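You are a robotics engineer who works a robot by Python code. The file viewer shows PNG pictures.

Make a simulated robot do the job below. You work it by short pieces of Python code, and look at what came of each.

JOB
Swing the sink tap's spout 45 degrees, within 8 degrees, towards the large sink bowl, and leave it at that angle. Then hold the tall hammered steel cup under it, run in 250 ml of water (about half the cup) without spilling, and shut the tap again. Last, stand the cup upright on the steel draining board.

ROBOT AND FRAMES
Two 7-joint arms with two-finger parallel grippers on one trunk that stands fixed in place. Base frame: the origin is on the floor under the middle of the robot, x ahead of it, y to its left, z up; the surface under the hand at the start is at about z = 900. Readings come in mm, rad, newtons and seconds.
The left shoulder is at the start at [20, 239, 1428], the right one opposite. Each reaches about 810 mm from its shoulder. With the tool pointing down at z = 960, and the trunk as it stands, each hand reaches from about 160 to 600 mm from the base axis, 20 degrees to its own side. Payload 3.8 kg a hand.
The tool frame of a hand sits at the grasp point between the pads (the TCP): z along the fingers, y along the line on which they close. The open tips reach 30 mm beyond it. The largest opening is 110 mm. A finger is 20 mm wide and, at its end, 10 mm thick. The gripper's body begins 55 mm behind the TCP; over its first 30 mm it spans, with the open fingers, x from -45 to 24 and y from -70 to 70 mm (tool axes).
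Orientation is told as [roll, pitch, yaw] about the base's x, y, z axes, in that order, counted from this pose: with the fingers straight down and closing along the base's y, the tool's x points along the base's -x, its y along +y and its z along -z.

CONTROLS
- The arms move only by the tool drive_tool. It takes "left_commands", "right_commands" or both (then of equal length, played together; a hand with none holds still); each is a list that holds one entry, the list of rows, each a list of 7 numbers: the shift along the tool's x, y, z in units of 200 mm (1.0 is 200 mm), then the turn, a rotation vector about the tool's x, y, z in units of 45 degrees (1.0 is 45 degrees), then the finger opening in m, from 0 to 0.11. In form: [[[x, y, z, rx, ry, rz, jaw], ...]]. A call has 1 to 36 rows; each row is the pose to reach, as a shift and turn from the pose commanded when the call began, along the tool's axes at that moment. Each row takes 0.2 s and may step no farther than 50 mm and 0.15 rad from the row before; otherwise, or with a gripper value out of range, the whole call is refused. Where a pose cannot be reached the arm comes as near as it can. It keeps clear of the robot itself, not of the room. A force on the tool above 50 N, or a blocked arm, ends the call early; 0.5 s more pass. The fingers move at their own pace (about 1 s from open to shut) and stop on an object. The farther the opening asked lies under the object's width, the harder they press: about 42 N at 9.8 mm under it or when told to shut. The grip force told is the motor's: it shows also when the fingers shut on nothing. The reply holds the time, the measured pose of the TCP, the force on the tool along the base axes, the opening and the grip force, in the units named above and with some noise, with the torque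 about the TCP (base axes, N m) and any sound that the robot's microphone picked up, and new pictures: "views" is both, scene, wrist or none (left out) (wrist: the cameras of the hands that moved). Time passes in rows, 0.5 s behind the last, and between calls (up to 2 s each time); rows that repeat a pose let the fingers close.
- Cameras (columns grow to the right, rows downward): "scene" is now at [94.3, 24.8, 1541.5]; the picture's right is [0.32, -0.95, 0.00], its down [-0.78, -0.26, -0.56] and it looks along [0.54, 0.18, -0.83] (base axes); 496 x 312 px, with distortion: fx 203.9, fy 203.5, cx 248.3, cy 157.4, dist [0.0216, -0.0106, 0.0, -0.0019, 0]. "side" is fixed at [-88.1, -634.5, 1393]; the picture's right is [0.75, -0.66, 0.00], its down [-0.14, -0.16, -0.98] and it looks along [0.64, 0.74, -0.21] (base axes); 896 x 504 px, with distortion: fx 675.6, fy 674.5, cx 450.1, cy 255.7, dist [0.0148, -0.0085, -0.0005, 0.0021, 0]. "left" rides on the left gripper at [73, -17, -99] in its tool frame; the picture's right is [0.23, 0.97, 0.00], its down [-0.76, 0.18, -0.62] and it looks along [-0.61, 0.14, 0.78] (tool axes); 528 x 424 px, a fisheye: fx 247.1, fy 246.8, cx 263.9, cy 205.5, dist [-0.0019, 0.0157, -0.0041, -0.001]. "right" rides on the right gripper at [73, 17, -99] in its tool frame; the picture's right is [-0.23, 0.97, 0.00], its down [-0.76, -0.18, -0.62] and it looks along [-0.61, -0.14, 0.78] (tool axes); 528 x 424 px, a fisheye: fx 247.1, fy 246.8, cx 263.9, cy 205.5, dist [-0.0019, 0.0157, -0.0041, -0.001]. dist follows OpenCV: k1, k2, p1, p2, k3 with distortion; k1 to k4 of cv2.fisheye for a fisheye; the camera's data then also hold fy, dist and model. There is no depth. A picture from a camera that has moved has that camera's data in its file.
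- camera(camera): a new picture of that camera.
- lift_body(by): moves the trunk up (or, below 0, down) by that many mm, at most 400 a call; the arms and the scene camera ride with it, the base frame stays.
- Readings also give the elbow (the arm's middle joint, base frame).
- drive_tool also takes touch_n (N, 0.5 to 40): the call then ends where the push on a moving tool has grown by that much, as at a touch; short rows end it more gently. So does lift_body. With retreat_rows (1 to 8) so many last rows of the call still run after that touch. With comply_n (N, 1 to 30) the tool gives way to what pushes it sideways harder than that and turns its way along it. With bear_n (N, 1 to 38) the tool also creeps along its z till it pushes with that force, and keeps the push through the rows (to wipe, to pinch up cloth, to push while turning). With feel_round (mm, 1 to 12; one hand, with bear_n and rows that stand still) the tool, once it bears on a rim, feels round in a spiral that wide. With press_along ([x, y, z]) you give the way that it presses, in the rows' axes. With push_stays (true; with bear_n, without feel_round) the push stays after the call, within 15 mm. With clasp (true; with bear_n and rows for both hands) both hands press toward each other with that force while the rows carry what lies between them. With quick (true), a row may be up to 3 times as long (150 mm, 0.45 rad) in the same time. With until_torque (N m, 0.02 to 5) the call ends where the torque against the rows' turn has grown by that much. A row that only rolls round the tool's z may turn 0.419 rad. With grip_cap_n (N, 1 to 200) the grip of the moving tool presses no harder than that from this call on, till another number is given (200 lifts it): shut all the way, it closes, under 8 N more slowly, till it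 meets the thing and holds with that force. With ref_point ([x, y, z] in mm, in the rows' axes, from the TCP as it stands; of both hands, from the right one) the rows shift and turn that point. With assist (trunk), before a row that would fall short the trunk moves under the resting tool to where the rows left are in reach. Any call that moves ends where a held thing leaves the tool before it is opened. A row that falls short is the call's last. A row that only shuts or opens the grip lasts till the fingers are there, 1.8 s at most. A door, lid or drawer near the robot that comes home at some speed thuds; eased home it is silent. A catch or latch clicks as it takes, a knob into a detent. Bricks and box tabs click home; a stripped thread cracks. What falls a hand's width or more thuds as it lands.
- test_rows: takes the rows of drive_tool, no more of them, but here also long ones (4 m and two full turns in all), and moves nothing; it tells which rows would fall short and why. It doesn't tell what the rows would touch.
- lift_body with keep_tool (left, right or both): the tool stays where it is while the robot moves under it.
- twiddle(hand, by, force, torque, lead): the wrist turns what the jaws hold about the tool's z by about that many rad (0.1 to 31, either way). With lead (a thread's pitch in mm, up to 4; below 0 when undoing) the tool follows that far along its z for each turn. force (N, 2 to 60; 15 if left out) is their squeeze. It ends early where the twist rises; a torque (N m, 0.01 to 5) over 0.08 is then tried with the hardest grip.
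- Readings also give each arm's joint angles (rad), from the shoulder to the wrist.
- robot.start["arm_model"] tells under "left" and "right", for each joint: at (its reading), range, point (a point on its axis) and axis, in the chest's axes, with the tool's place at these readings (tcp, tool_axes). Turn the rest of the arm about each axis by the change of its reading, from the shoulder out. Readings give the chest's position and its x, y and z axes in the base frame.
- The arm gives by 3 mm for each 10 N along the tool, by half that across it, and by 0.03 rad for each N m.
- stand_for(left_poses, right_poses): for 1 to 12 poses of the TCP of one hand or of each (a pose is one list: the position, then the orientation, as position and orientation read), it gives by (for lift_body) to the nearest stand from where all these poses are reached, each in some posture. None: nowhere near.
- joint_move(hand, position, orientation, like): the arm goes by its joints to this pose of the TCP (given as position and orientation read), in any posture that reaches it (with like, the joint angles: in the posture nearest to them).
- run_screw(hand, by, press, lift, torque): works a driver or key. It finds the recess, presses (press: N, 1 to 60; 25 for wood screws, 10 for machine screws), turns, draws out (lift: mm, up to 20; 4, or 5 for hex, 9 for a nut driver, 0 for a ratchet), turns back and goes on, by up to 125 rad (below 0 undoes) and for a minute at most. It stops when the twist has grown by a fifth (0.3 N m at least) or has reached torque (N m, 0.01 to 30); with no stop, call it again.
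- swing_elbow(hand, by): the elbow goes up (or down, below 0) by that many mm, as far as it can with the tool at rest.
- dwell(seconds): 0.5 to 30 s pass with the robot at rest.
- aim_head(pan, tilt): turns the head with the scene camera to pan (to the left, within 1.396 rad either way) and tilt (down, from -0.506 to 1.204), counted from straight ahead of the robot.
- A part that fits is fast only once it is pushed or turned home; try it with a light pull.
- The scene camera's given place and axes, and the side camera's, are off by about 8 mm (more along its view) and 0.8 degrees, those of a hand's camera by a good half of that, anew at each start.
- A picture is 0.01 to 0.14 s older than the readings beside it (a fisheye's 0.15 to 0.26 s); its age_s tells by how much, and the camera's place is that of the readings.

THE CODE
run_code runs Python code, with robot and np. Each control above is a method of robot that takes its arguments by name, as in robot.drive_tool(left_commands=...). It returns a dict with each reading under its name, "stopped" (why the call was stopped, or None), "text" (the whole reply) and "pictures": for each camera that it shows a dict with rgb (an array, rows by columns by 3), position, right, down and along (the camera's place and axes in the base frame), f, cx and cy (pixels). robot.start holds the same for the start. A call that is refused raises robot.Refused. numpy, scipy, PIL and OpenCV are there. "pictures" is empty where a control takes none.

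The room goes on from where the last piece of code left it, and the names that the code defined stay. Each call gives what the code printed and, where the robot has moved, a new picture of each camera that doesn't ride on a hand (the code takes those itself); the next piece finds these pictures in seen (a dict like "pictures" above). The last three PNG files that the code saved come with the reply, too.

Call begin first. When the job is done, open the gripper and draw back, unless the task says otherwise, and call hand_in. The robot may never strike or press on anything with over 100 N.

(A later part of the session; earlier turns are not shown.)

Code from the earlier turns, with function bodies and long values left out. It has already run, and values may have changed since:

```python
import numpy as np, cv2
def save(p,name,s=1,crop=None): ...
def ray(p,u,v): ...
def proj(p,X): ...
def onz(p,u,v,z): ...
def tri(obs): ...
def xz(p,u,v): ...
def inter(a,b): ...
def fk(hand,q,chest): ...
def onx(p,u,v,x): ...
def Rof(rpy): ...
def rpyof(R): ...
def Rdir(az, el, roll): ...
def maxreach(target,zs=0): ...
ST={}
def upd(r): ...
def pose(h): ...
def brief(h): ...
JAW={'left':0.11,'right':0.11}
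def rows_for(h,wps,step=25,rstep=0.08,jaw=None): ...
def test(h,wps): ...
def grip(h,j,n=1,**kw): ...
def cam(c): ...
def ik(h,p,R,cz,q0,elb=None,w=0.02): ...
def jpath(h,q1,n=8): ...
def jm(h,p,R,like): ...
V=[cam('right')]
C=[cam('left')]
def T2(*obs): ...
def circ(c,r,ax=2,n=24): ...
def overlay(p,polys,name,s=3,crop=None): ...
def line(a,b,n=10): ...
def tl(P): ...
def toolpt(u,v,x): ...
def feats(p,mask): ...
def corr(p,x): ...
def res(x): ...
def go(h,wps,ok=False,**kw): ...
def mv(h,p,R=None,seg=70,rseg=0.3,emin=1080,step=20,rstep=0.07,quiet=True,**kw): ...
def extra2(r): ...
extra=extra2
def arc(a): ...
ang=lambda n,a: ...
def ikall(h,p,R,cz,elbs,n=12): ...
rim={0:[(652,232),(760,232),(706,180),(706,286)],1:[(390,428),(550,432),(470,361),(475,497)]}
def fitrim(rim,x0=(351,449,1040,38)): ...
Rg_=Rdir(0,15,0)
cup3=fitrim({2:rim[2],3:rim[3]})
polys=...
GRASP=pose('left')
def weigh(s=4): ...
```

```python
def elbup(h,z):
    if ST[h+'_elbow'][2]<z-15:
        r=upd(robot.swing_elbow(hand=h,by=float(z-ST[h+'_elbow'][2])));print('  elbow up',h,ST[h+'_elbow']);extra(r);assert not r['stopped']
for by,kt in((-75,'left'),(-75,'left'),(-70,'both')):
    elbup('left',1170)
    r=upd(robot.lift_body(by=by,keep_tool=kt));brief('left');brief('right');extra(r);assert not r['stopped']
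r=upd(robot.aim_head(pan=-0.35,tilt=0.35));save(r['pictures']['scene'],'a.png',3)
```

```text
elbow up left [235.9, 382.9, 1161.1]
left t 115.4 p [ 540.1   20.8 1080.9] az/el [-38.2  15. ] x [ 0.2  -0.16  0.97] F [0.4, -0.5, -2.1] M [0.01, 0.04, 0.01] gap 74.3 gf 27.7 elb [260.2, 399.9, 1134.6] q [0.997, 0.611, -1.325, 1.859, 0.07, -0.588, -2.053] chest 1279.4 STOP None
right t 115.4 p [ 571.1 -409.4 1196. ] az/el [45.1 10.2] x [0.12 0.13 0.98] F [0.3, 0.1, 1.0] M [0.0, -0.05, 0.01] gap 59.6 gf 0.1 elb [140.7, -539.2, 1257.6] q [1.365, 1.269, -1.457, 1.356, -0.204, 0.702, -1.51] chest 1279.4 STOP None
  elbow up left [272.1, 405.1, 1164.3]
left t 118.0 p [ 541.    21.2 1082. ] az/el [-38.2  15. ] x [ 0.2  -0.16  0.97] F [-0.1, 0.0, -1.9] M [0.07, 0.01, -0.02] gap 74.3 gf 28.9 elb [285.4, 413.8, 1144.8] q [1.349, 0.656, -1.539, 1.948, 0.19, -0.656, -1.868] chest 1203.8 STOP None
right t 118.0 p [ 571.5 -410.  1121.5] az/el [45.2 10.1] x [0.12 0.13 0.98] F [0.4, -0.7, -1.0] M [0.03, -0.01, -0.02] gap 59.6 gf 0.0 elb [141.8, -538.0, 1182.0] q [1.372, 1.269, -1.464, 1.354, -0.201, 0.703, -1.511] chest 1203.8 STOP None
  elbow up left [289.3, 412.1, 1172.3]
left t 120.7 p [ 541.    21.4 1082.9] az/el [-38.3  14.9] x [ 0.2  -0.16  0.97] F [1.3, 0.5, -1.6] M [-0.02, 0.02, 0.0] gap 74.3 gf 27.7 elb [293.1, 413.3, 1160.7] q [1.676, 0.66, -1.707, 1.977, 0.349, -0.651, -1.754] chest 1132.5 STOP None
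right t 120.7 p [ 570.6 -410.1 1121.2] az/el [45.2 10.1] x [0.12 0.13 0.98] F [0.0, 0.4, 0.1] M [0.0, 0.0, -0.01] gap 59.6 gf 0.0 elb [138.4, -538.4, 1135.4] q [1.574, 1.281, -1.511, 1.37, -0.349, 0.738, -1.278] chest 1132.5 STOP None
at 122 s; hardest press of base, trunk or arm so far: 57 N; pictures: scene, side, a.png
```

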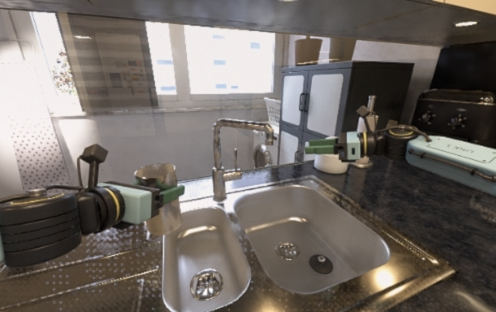

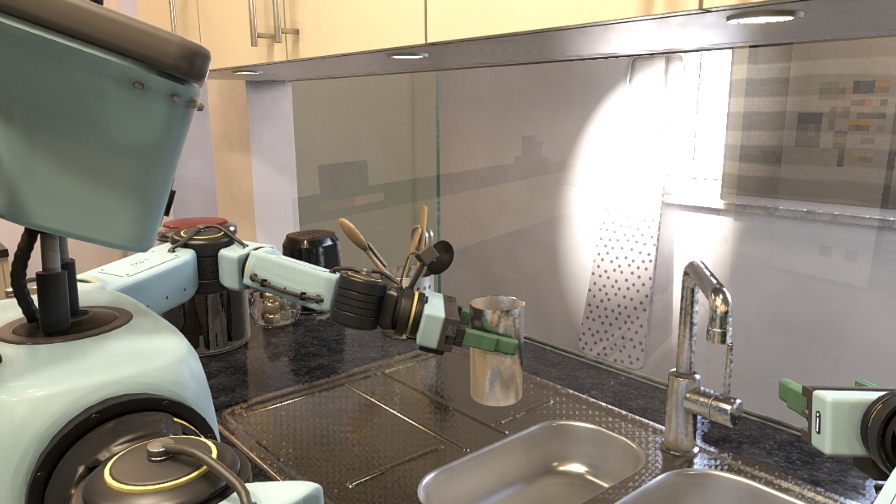

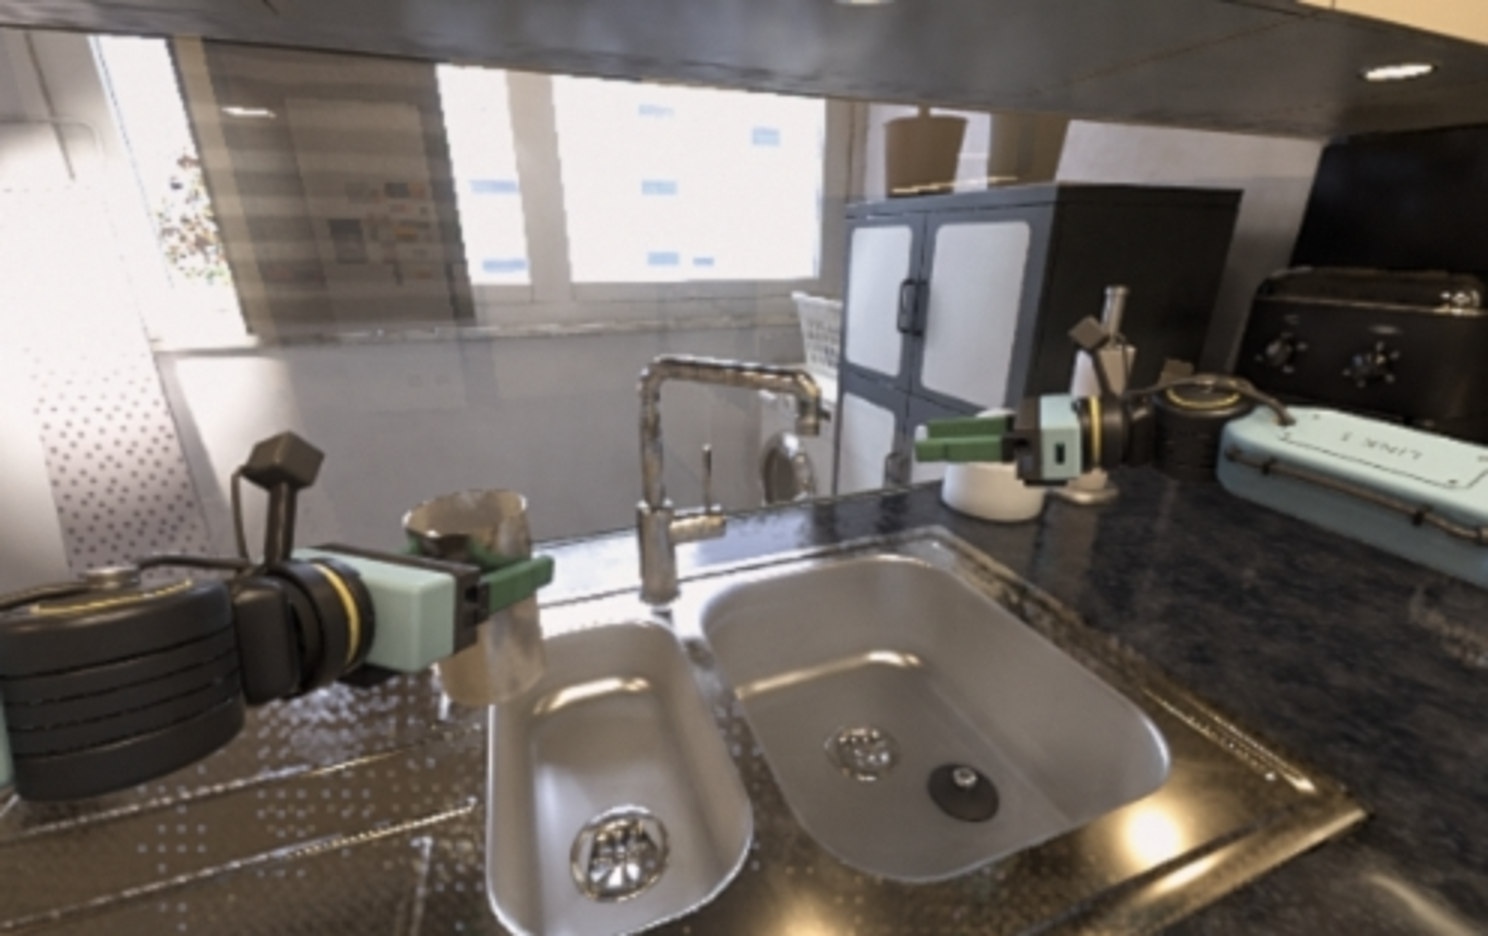

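```python
NOZ=np.array([608,-270.]);Rf=Rdir(-48,15,0)
mv('left',[560,-120,1040],Rdir(-44,15,0),emin=1090)
pf=np.r_[NOZ-8*Rf[:2,2]/np.linalg.norm(Rf[:2,2]),1025]
test('left',[(pf,Rf),(pf-[0,0,45],Rf)])
mv('left',pf,Rf,emin=1060,seg=60)
upd(robot.dwell(seconds=0.5))
save(cam('left'),'a.png',2);save(cam('right'),'b.png',2);save(cam('scene'),'c.png',5,(150,90,350,250))
```

```text
[548.6, -26.8, 1066.1] elb [313.9, 373.3, 1145.1] F [-0.2, -0.1, -2.3]
   [553.3, -73.2, 1053.7] elb [328.0, 332.8, 1139.6] F [0.7, 0.4, -1.9]
left t 124.9 p [ 558.5 -118.6 1041.3] az/el [-43.9  14.7] x [ 0.18 -0.18  0.97] F [-0.6, -0.3, -1.3] M [0.0, 0.03, 0.0] gap 74.3 gf 28.0 elb [340.0, 291.6, 1129.5] q [1.557, 0.255, -1.691, 1.627, 0.253, -0.611, -1.728] chest 1132.5 STOP None
every row is in reach
   [574.1, -166.7, 1034.1] elb [345.3, 240.4, 1125.4] F [-0.7, 0.4, -1.3]
   [588.1, -217.1, 1029.8] elb [340.8, 186.7, 1122.0] F [0.1, 0.6, -1.0]
left t 127.9 p [ 603.3 -263.  1026.3] az/el [-47.9  14.9] x [ 0.17 -0.19  0.97] F [0.0, 0.2, -2.2] M [0.0, 0.01, -0.01] gap 74.3 gf 28.3 elb [324.5, 120.8, 1125.3] q [1.567, -0.281, -1.82, 0.841, 0.468, -0.274, -1.812] chest 1132.5 STOP None
at 128 s; hardest press of base, trunk or arm so far: 57 N; pictures: scene, side, a.png, b.png, c.png
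```

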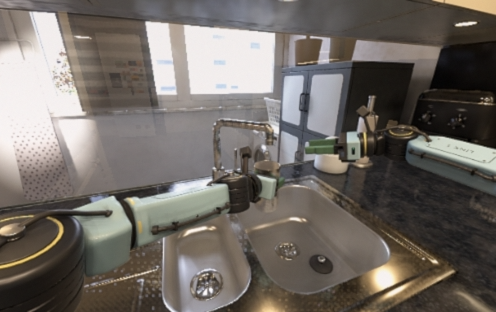

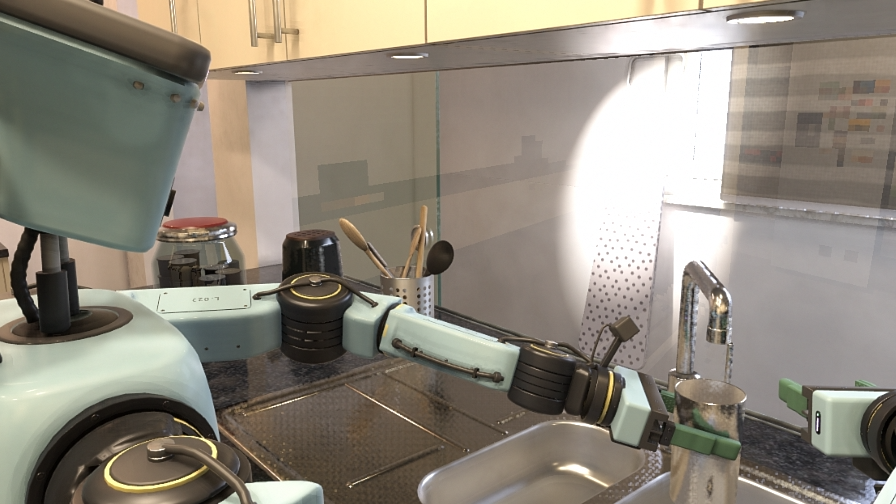

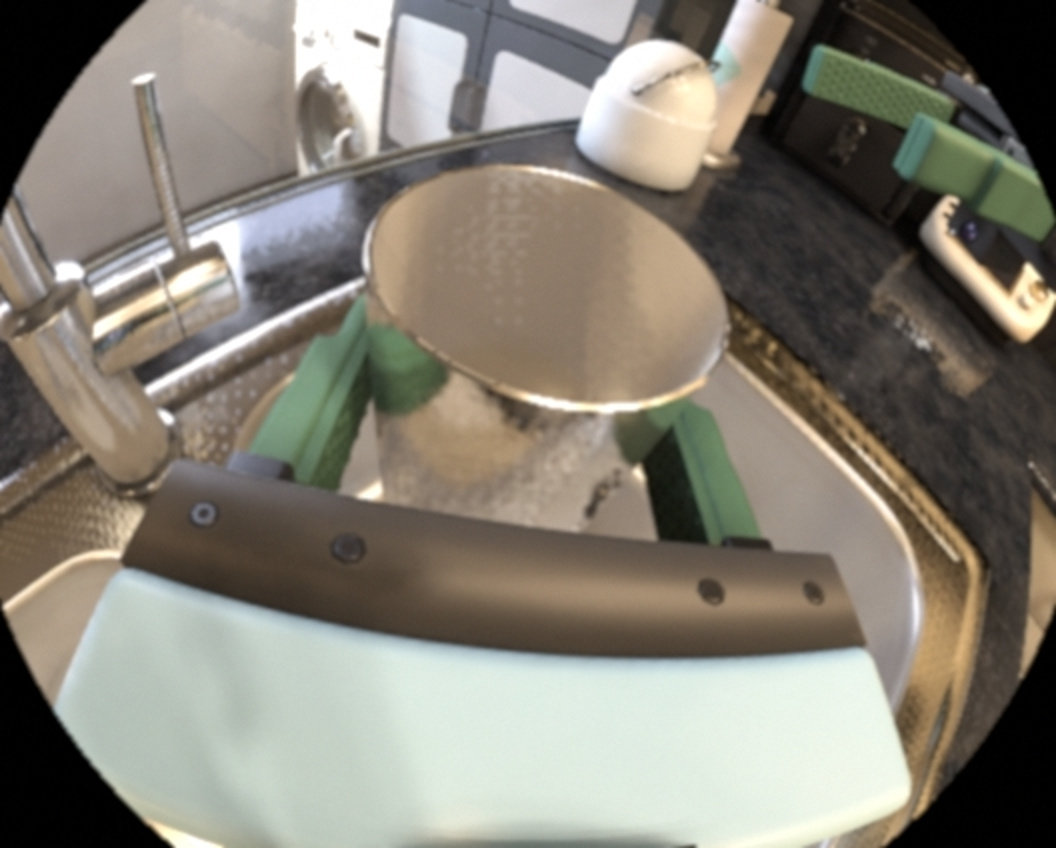

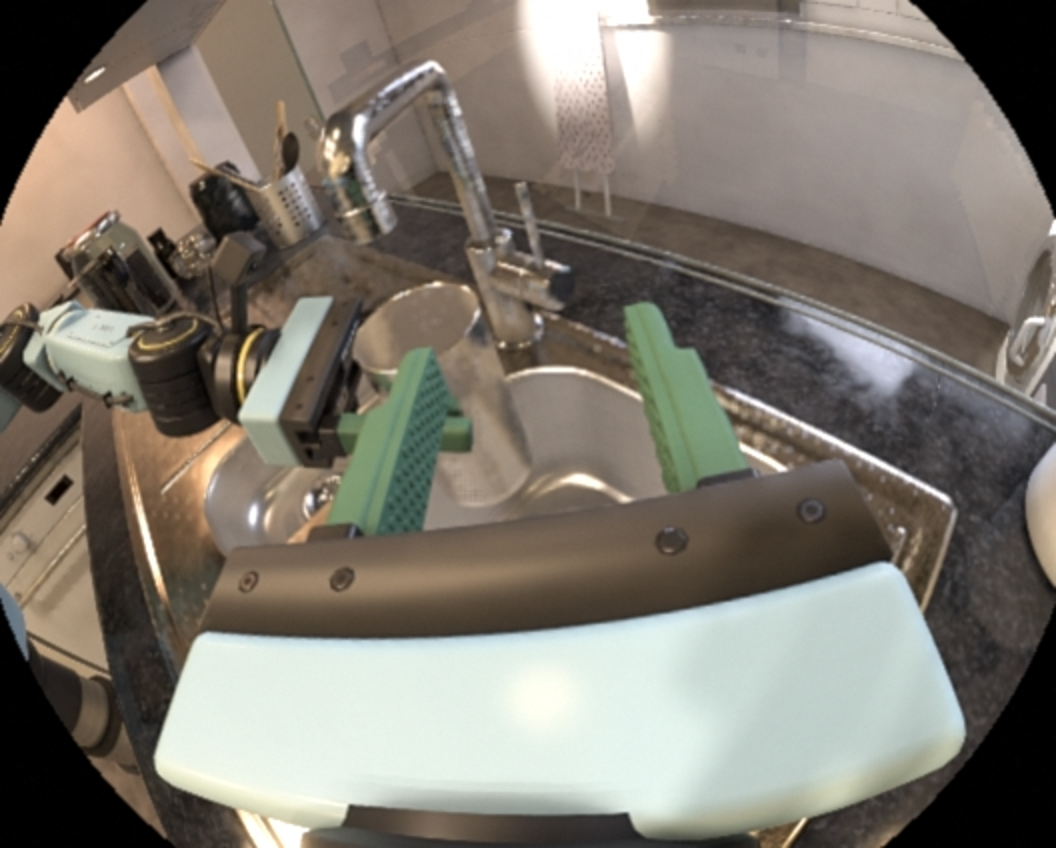

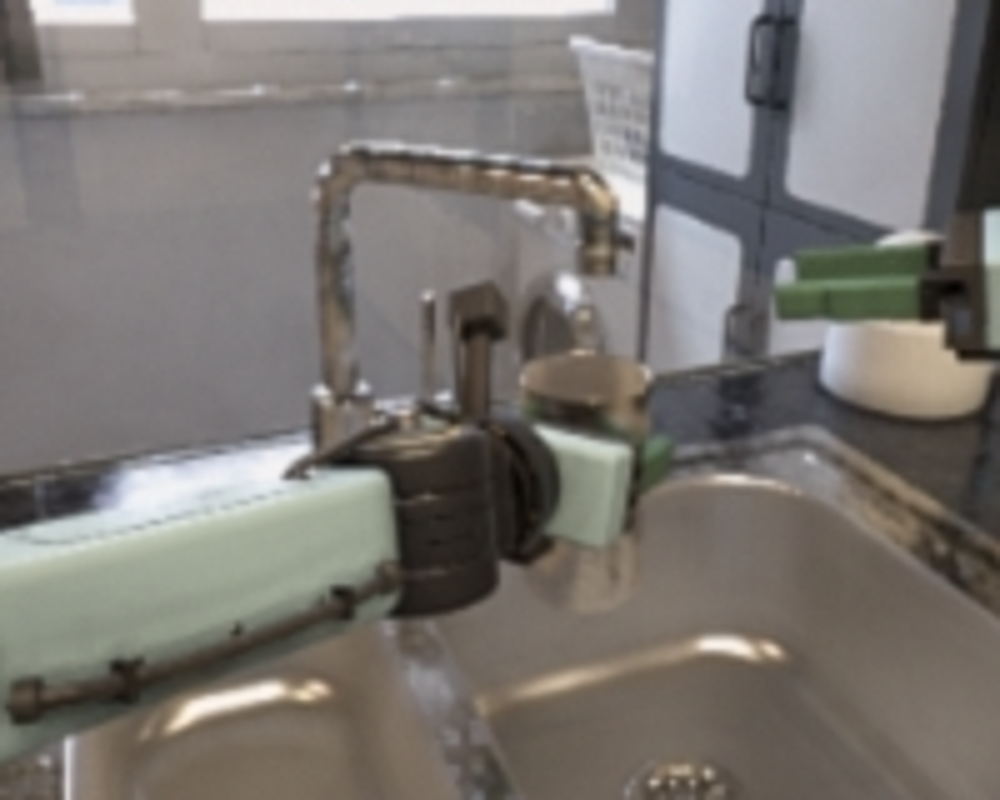

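```python
pf=np.array([603,-267,982.])
mv('left',pf,Rf,emin=1050,step=10,touch_n=5)
PIN=np.array([751,-220,1060.]);Rl=Rdir(48,15,0);pl=PIN-18*Rl[:,2]
test('right',[(pl-[35,75,-22],Rl),(pl-40*Rl[:,2],Rl),(pl,Rl)])
grip('right',0.034,n=2)
mv('right',[670,-335,1095],Rdir(47,15,0),emin=1090,seg=50)
mv('right',pl-35*Rl[:,2],Rl,emin=1070,seg=40,step=10,touch_n=5)
upd(robot.dwell(seconds=0.5));V.append(cam('right'));C.append(cam('left'))
save(V[-1],'a.png',2);save(C[-1],'b.png',2);save(cam('scene'),'c.png',5,(170,90,370,250))
```

```text
left t 130.6 p [ 601.1 -267.9  982.1] az/el [-47.8  15. ] x [ 0.18 -0.19  0.97] F [-0.1, -0.4, -1.7] M [0.0, -0.05, 0.0] gap 74.3 gf 28.4 elb [314.2, 114.8, 1088.3] q [1.438, -0.312, -1.768, 0.757, 0.309, -0.248, -1.796] chest 1132.5 STOP None
every row is in reach
right t 132.5 p [ 570.  -409.6 1120.1] az/el [45.3 10.1] x [0.12 0.13 0.98] F [-0.5, -1.0, -0.2] M [-0.02, 0.0, 0.02] gap 34.3 gf 0.0 elb [138.4, -538.4, 1135.4] q [1.571, 1.283, -1.51, 1.372, -0.347, 0.737, -1.279] chest 1132.5 STOP None
   [603.1, -385.1, 1112.4] elb [174.3, -522.8, 1137.0] F [-0.4, 0.5, 0.3]
   [637.6, -359.8, 1103.4] elb [212.2, -501.3, 1135.7] F [0.9, 0.0, -0.3]
right t 135.8 p [ 670.6 -335.  1094.3] az/el [47.1 15. ] x [0.18 0.19 0.97] F [-0.2, 0.0, -0.3] M [0.01, -0.01, 0.0] gap 34.3 gf 0.0 elb [246.9, -471.9, 1133.6] q [1.567, 0.888, -1.531, 0.99, -0.44, 0.77, -1.243] chest 1132.5 STOP None
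   [685.2, -310.6, 1087.0] elb [260.2, -456.1, 1132.0] F [0.5, 0.6, 0.2]
   [702.0, -282.5, 1080.2] elb [278.3, -430.4, 1124.7] F [0.1, 0.1, 0.2]
right t 140.8 p [ 716.  -258.  1074.4] az/el [48.2 15. ] x [0.17 0.19 0.97] F [-0.4, -0.3, 0.2] M [0.03, -0.01, -0.02] gap 34.3 gf 0.1 elb [292.2, -411.6, 1124.5] q [1.527, 0.648, -1.506, 0.798, -0.454, 0.731, -1.264] chest 1132.5 STOP None
at 141 s; hardest press of base, trunk or arm so far: 57 N; pictures: scene, side, a.png, b.png, c.png
```

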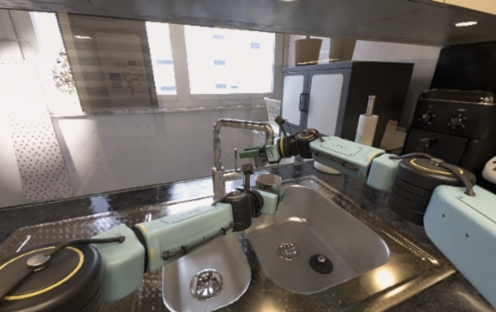

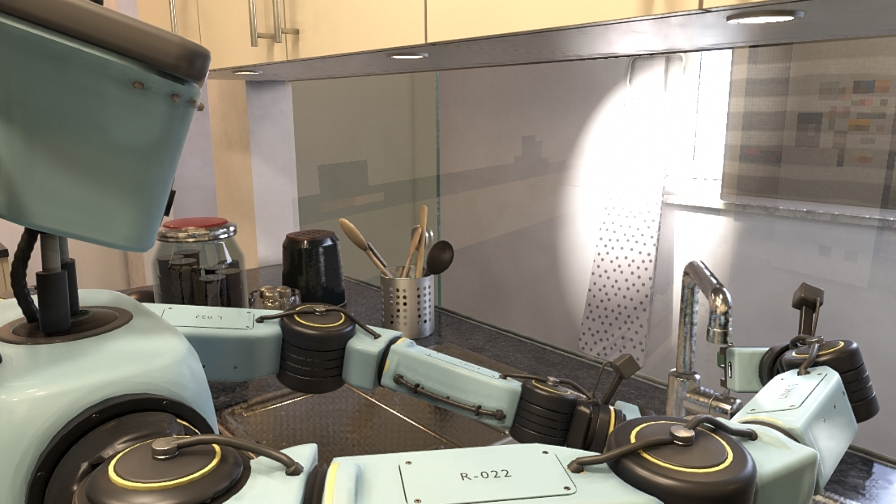

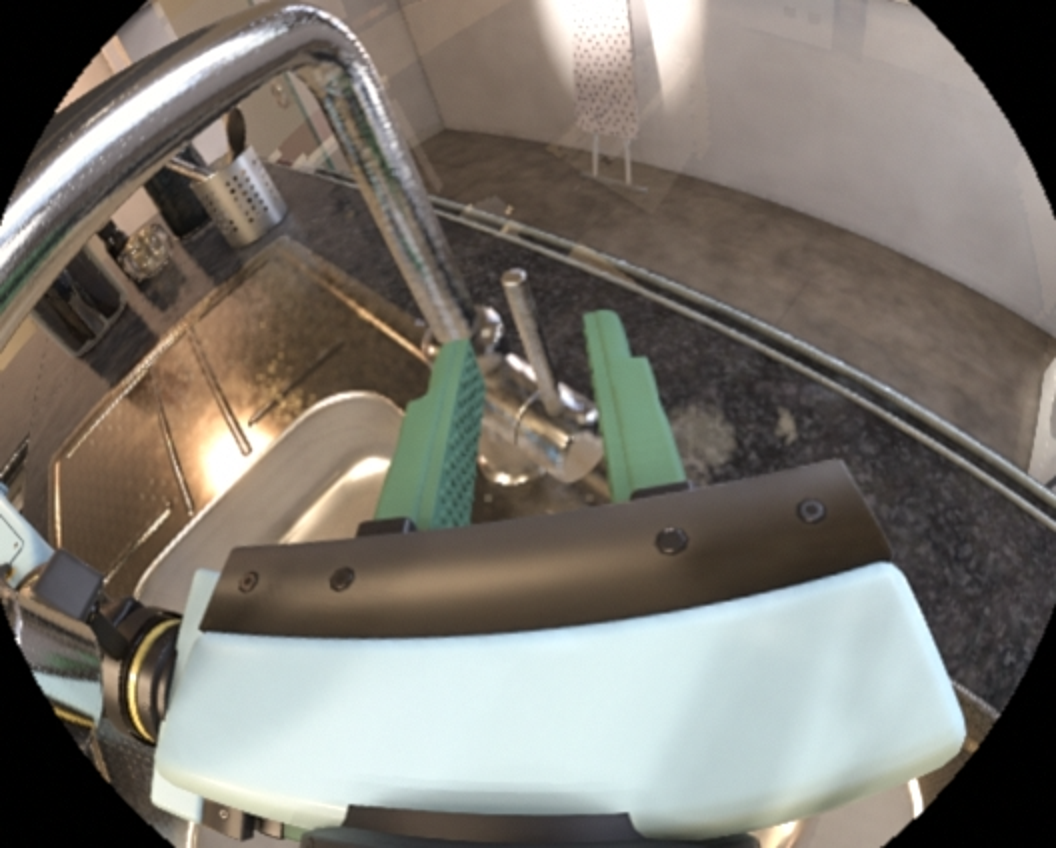

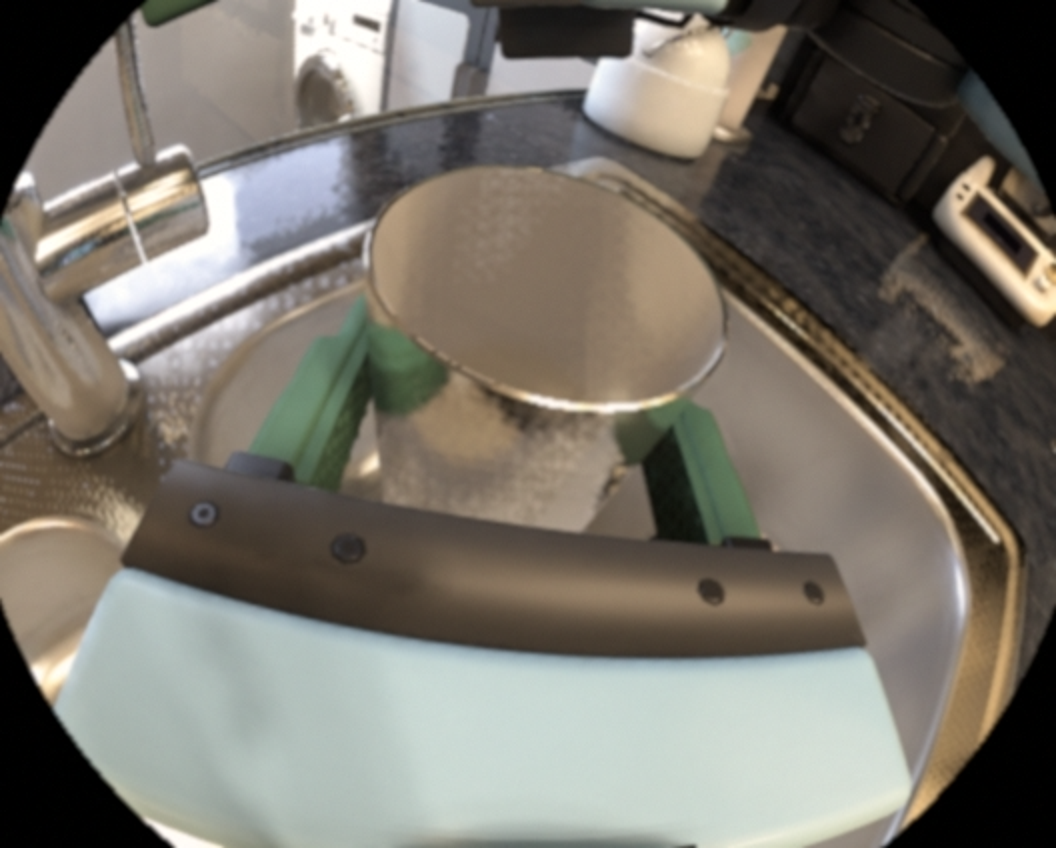

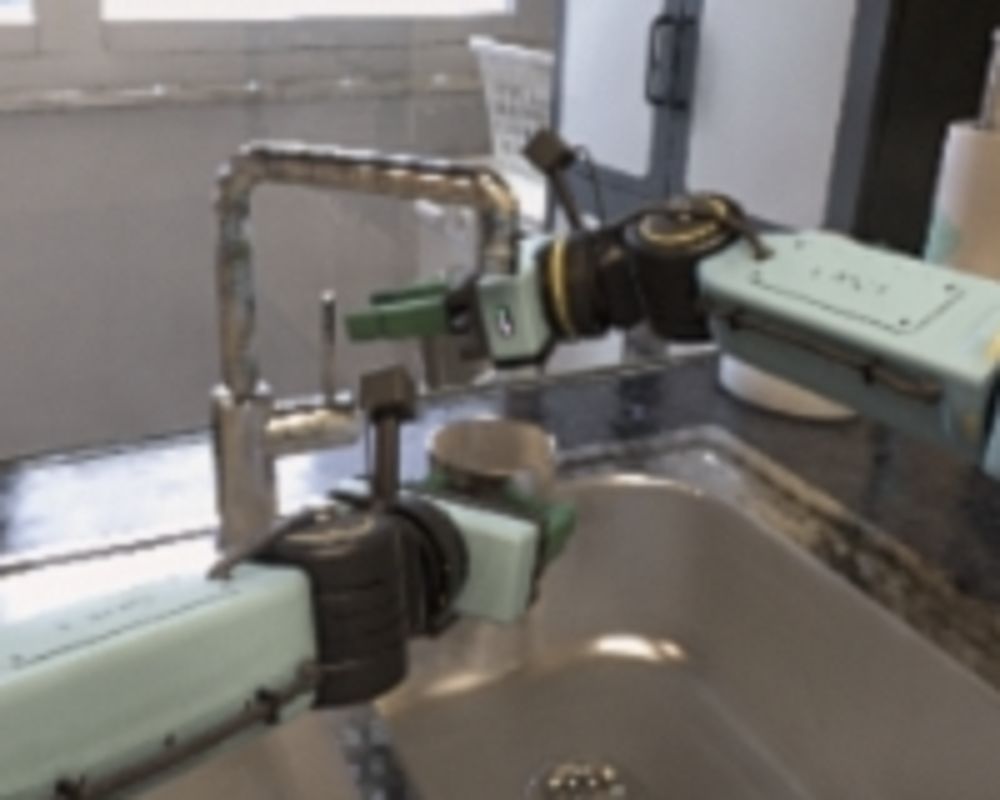

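```python
print('lever top',T2((V[12],566,226),(V[-1],514,276),(V[3],462,229),(V[9],657,311),(V[8],660,277)), tri([(V[-1],256.8,137.8),(V[8],329.8,138.3)]))
mv('right',pl+2*Rl[:,2],Rl,emin=1060,step=6,touch_n=4)
W0=np.mean([weigh(10),weigh(10)]);print(W0)
V.append(cam('right'));save(V[-1],'a.png',2)
save(cam('left'),'b.png',2)
```

```text
lever top (array([ 750.5, -216.8, 1072.3]), [0.8, 0.9, 0.5, 0.6, 1.2]) (array([ 749.8, -216.6, 1073.1]), [0.7, 0.7])
right t 143.5 p [ 740.7 -232.1 1063.2] az/el [47.7 15.2] x [0.18 0.19 0.97] F [-0.7, -0.3, 0.1] M [0.02, -0.02, 0.05] gap 34.3 gf 0.1 elb [318.7, -364.2, 1118.5] q [1.511, 0.487, -1.482, 0.576, -0.449, 0.78, -1.302] chest 1132.5 STOP None
t 153.5 meanF L [0.1, 0.1, -1.63] R [-0.06, 0.02, 0.02] M [0.01, 0.03, 0.0]
t 163.5 meanF L [0.0, -0.04, -1.66] R [0.03, 0.06, -0.05] M [0.04, 0.02, 0.0]
1.645
at 163 s; hardest press of base, trunk or arm so far: 57 N; pictures: scene, side, a.png, b.png
```

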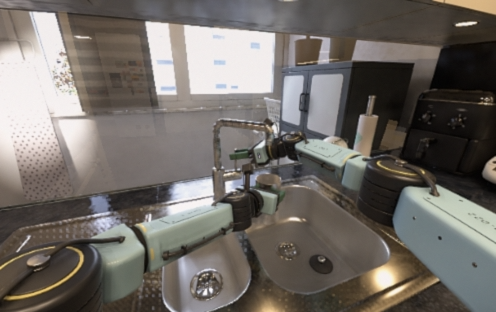

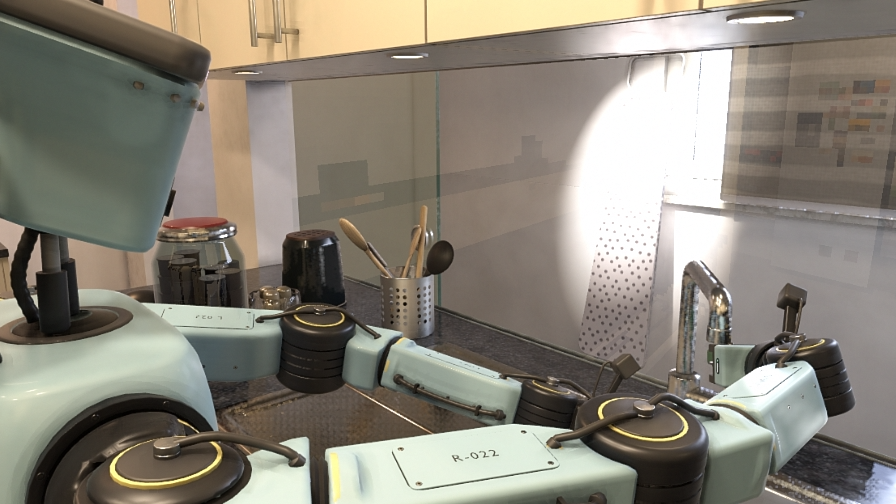

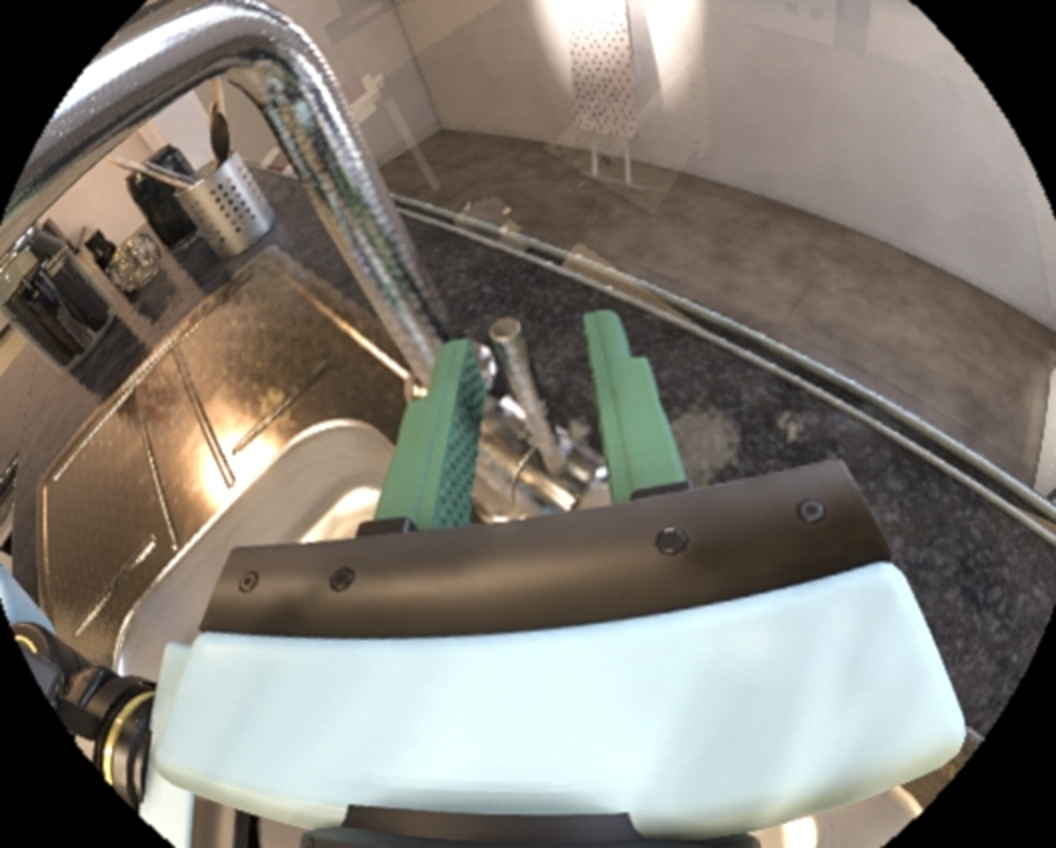

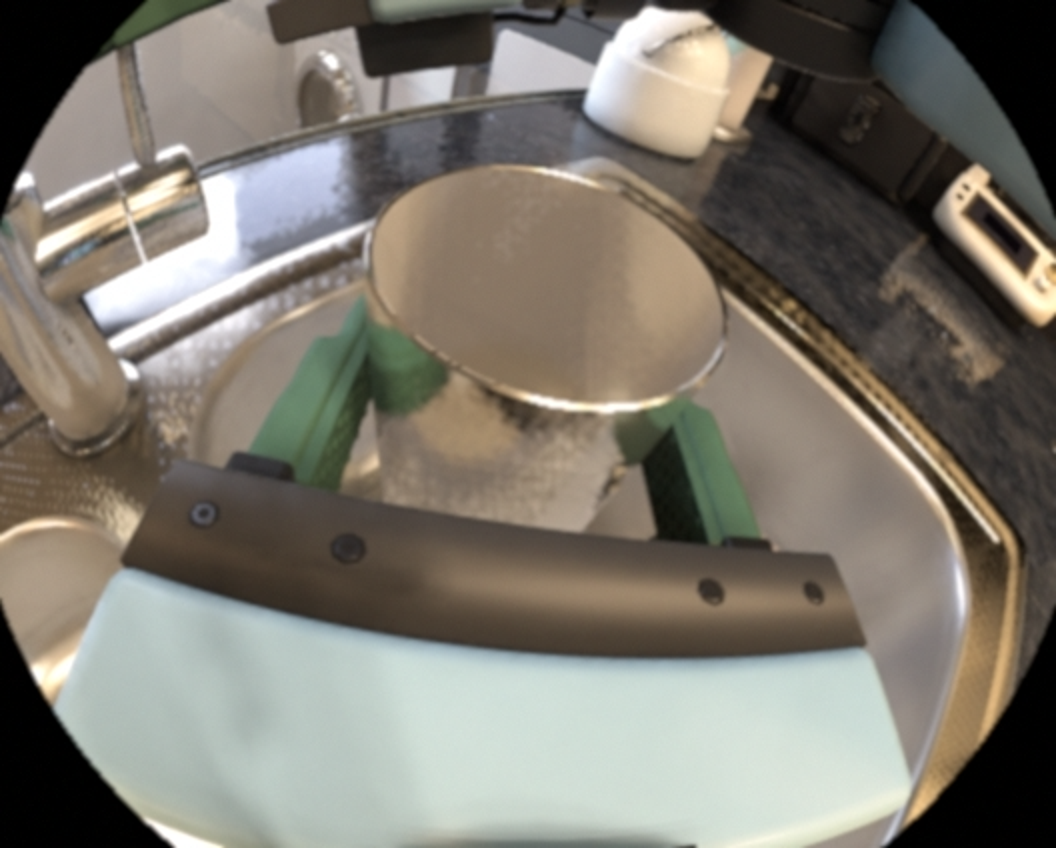

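```python
p,R=pose('right')
mv('right',p-4*R[:,1]+2*R[:,2]-[0,0,1],Rl,emin=1060,step=3)
grip('right',0.018,n=2,grip_cap_n=6)
V.append(cam('right'));save(V[-1],'a.png',4,(190,120,340,270))
grip('right',0.0,grip_cap_n=6)
weigh(1.5)
V.append(cam('right'));save(V[-1],'b.png',4,(190,120,340,270))
save(cam('left'),'c.png',2)
```

```text
right t 164.2 p [ 739.5 -227.4 1062.4] az/el [48.3 15. ] x [0.17 0.19 0.97] F [0.2, 1.0, -0.2] M [0.04, -0.01, 0.02] gap 34.3 gf 0.1 elb [319.6, -365.0, 1115.1] q [1.506, 0.49, -1.477, 0.59, -0.449, 0.777, -1.312] chest 1132.5 STOP None
right t 165.5 p [ 739.6 -226.8 1062.3] az/el [48.3 14.9] x [0.17 0.2  0.97] F [0.1, 1.1, 1.0] M [-0.05, 0.01, 0.04] gap 18.5 gf 0.1 elb [316.5, -362.9, 1116.2] q [1.503, 0.49, -1.473, 0.59, -0.449, 0.775, -1.325] chest 1132.5 STOP None
right t 166.7 p [ 739.7 -226.3 1062.7] az/el [48.2 14.8] x [0.17 0.19 0.97] F [0.0, 2.2, 0.2] M [-0.07, -0.06, -0.03] gap 8.4 gf 24.1 elb [316.5, -362.9, 1116.2] q [1.504, 0.489, -1.473, 0.588, -0.45, 0.775, -1.318] chest 1132.5 STOP None
t 168.2 meanF L [0.1, -0.09, -1.54] R [0.18, 1.32, 0.31] M [-0.03, 0.05, -0.02]
at 168 s; hardest press of base, trunk or arm so far: 57 N; pictures: scene, side, a.png, b.png, c.png
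```

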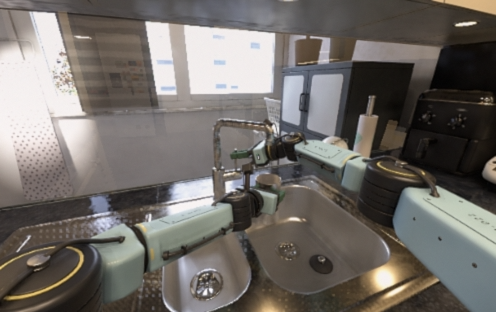

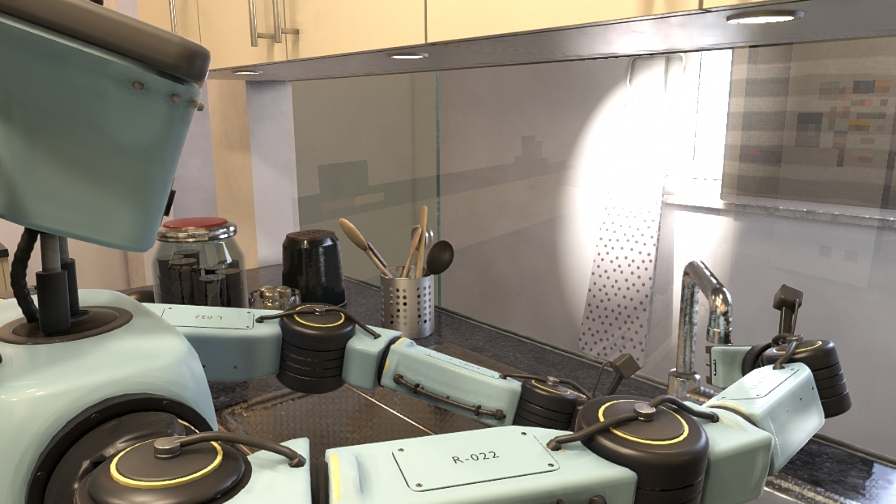

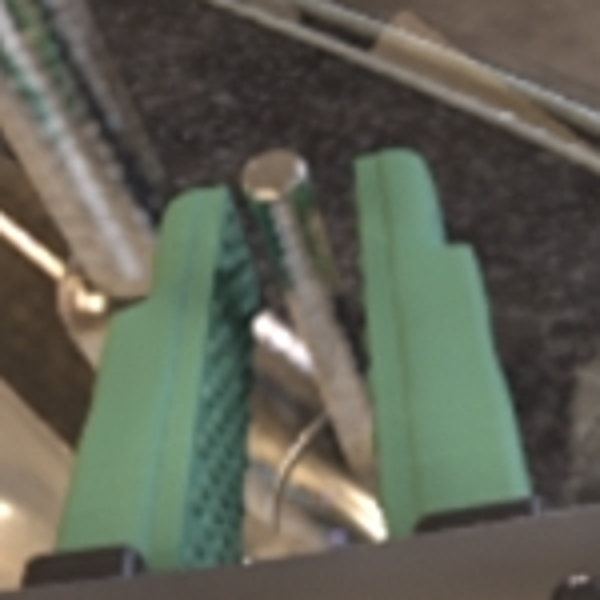

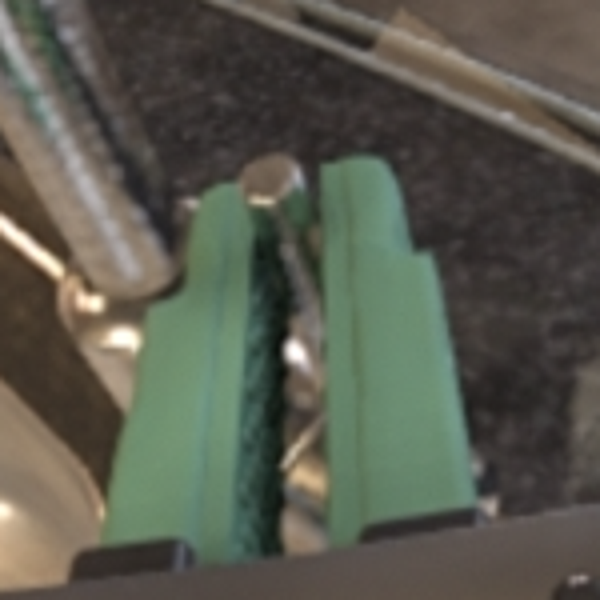

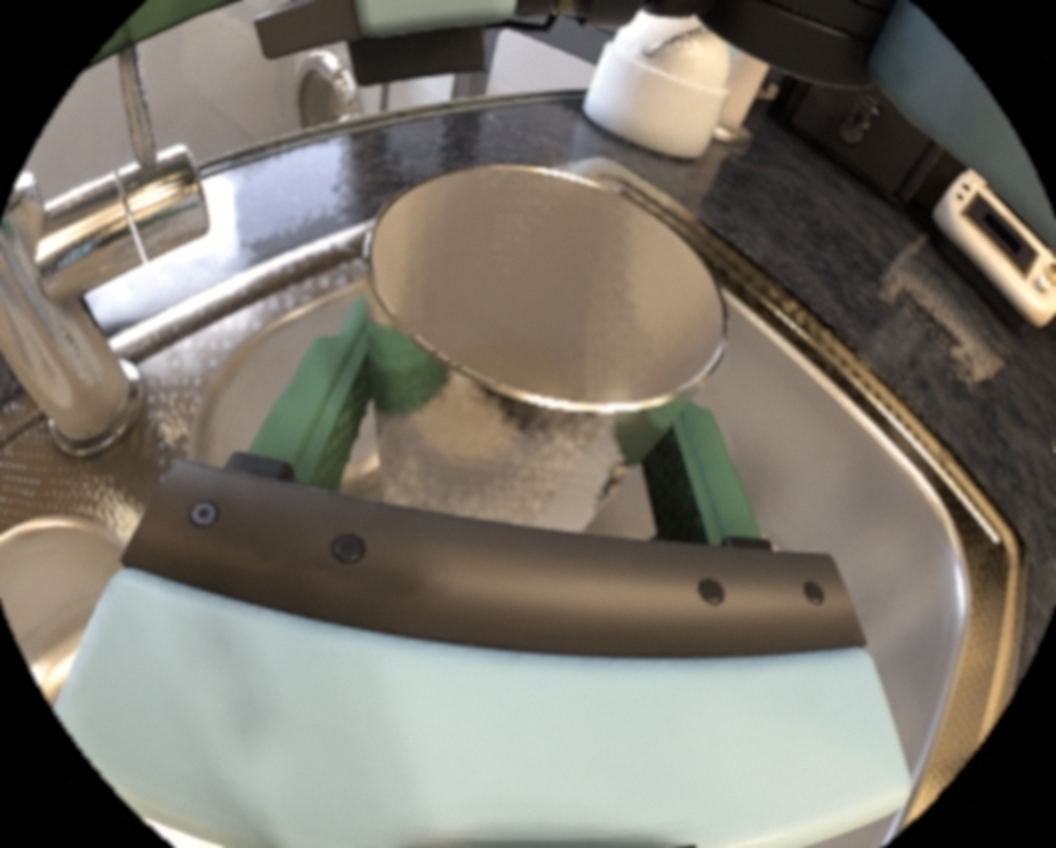

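```python
def rel(h,d,n=1,hold=0,**kw):
    p,R=pose(h);t=R.T@np.array(d,float)/200
    rows=[[*map(float,t*i/n),0,0,0,JAW[h]] for i in range(1,n+1)];rows+=[rows[-1]]*hold
    r=upd(robot.drive_tool(**{h+'_commands':[rows]},**kw))
    print('t',r['time_s'],'p',r[h+'_position'],'F',r[h+'_contact_force'],'mean',r.get(h+'_mean force'),'Lz',r['left_contact_force'][2],'gap',r[h+'_finger_gap'],r['right_grip_force'],r['stopped']);extra(r);return r
P0=pose('right')[0].copy()
r=rel('right',[0,-3,0],n=2,hold=3,grip_cap_n=15,touch_n=7,views='wrist')
save(r['pictures']['right'],'a.png',4,(190,120,340,270))
rel('right',P0-pose('right')[0],n=1,hold=3)
weigh(1.5)
r=rel('right',[-3,0,0],n=2,hold=3,touch_n=7,views='wrist')
save(r['pictures']['right'],'b.png',4,(190,120,340,270))
rel('right',P0-pose('right')[0],n=1,hold=3)
weigh(2)
```

```text
t 169.4 p [739.9, -226.3, 1062.8] F [-0.7, 5.3, 0.3] mean [-0.39, 4.98, -0.01] Lz -1.2 gap 8.4 24.4 None
t 170.3 p [739.9, -226.3, 1062.8] F [-0.9, 4.3, 0.8] mean [-0.19, 4.89, 0.32] Lz -1.3 gap 8.4 24.1 None
t 171.8 meanF L [-0.24, -0.09, -1.36] R [-0.02, 5.0, 0.37] M [0.0, 0.02, 0.02]
t 173.1 p [739.3, -227.1, 1060.9] F [-0.2, 3.4, 0.6] mean [7.28, 4.34, 0.8] Lz -1.3 gap 8.4 24.2 stopped in row 4 (right hand): the force on the tool changed by as much as was asked; the commanded pose now lies on the row's line, as far along as the tool got
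  >> ["stopped in row 4 (right hand): the force on the tool changed by as much as was asked; the commanded pose now lies on the row's line, as far along as the tool got"]
t 173.9 p [739.6, -227.1, 1060.9] F [0.0, 1.2, -4.0] mean [-1.07, 0.94, -2.96] Lz -1.5 gap 8.4 23.6 None
t 175.9 meanF L [0.14, -0.11, -1.59] R [-1.09, 0.58, -5.45] M [0.02, 0.02, 0.02]
at 176 s; hardest press of base, trunk or arm so far: 57 N; pictures: scene, side, a.png, b.png
```

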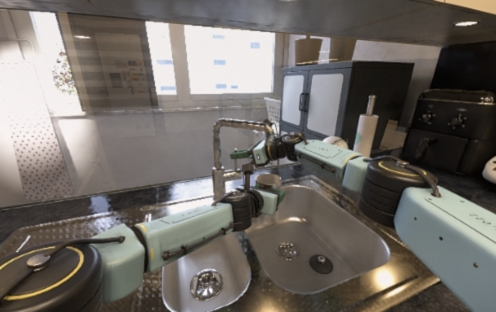

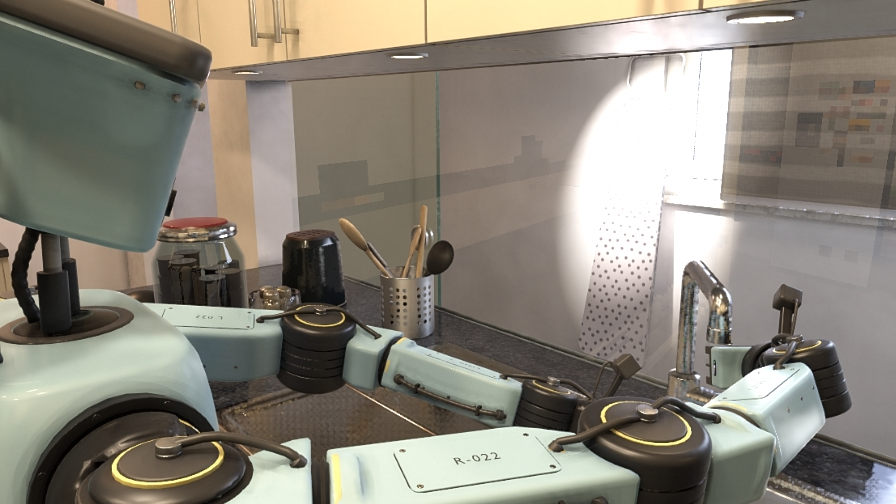

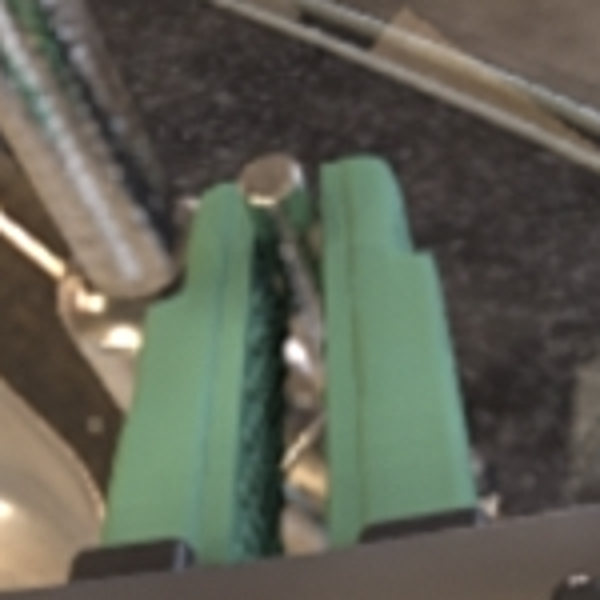

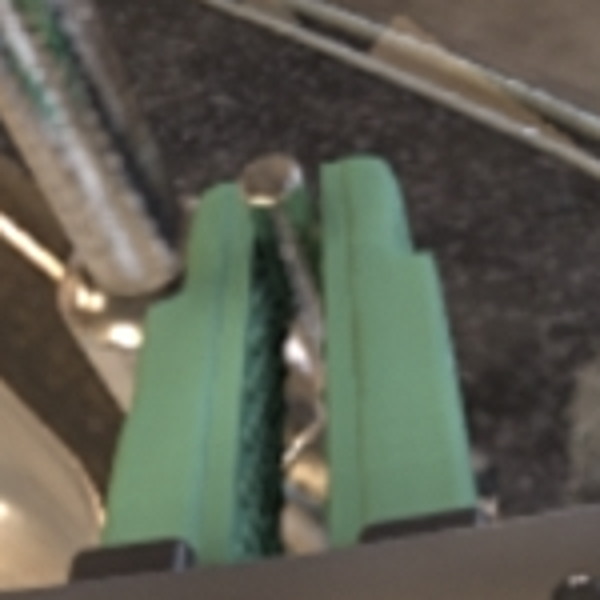

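```python
rel('right',[-0.3,0,-1.8],hold=3)
P0=pose('right')[0].copy();CMD=np.zeros(3)
def step(d,hold=2,**kw):
    global CMD
    r=rel('right',d,hold=hold,**kw);CMD=CMD+np.array(d,float);return r
def probe(u,fmax,ds=1.5,nmax=8,moved=3.0):
    u=np.array(u,float)
    try:
        for i in range(nmax):
            r=step(u*ds)
            f=-np.array(r['right_mean force'])@u;m=(pose('right')[0]-P0)@u
            print('    push %.1f N moved %.1f'%(f,m))
            if f>fmax or m>moved: break
        V.append(cam('right'));C.append(cam('left'))
    finally:
        step(-CMD,hold=3,n=2)
probe([0,-1,0],11)
save(V[-1],'a.png',4,(190,120,340,270));save(C[-1],'b.png',2)
weigh(2)
```

```text
t 177.0 p [739.7, -227.1, 1061.0] F [1.5, -1.3, -0.1] mean [1.18, -0.2, -0.35] Lz -1.8 gap 8.4 24.1 None
t 177.6 p [739.6, -227.1, 1060.9] F [-0.4, 2.3, -0.4] mean [-0.73, 0.93, 0.03] Lz -1.9 gap 8.4 24.7 None
    push 0.9 N moved 0.0
t 178.3 p [739.6, -227.1, 1060.9] F [1.3, 4.6, -0.9] mean [1.82, 4.51, 0.21] Lz -1.4 gap 8.4 24.4 None
    push 4.5 N moved 0.0
t 179.0 p [739.6, -227.2, 1060.9] F [0.3, 5.0, 0.3] mean [-0.18, 5.42, -0.4] Lz -2.0 gap 8.4 23.7 None
    push 5.4 N moved 0.1
t 179.7 p [739.6, -227.2, 1060.9] F [1.8, 7.8, -0.7] mean [1.4, 7.58, 0.14] Lz -1.8 gap 8.4 24.1 None
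    push 7.6 N moved 0.1
t 180.4 p [739.6, -227.2, 1060.9] F [0.4, 9.6, -0.8] mean [0.27, 9.32, 0.3] Lz -1.7 gap 8.4 25.0 None
    push 9.3 N moved 0.1
t 181.1 p [739.6, -227.3, 1060.9] F [1.3, 12.4, 0.9] mean [0.75, 10.88, 0.41] Lz -1.7 gap 8.4 23.9 None
    push 10.9 N moved 0.2
t 181.8 p [739.6, -227.3, 1060.9] F [2.3, 11.9, -1.3] mean [2.48, 12.94, -0.01] Lz -0.7 gap 8.4 24.2 None
    push 12.9 N moved 0.2
t 183.4 p [739.6, -227.2, 1061.0] F [-1.0, -0.6, -1.2] mean [-0.37, 0.46, -0.09] Lz -2.1 gap 8.4 24.3 None
t 185.4 meanF L [-0.02, -0.05, -1.49] R [-1.0, 0.04, -3.12] M [-0.01, 0.01, 0.0]
at 185 s; hardest press of base, trunk or arm so far: 57 N; pictures: scene, side, a.png, b.png
```

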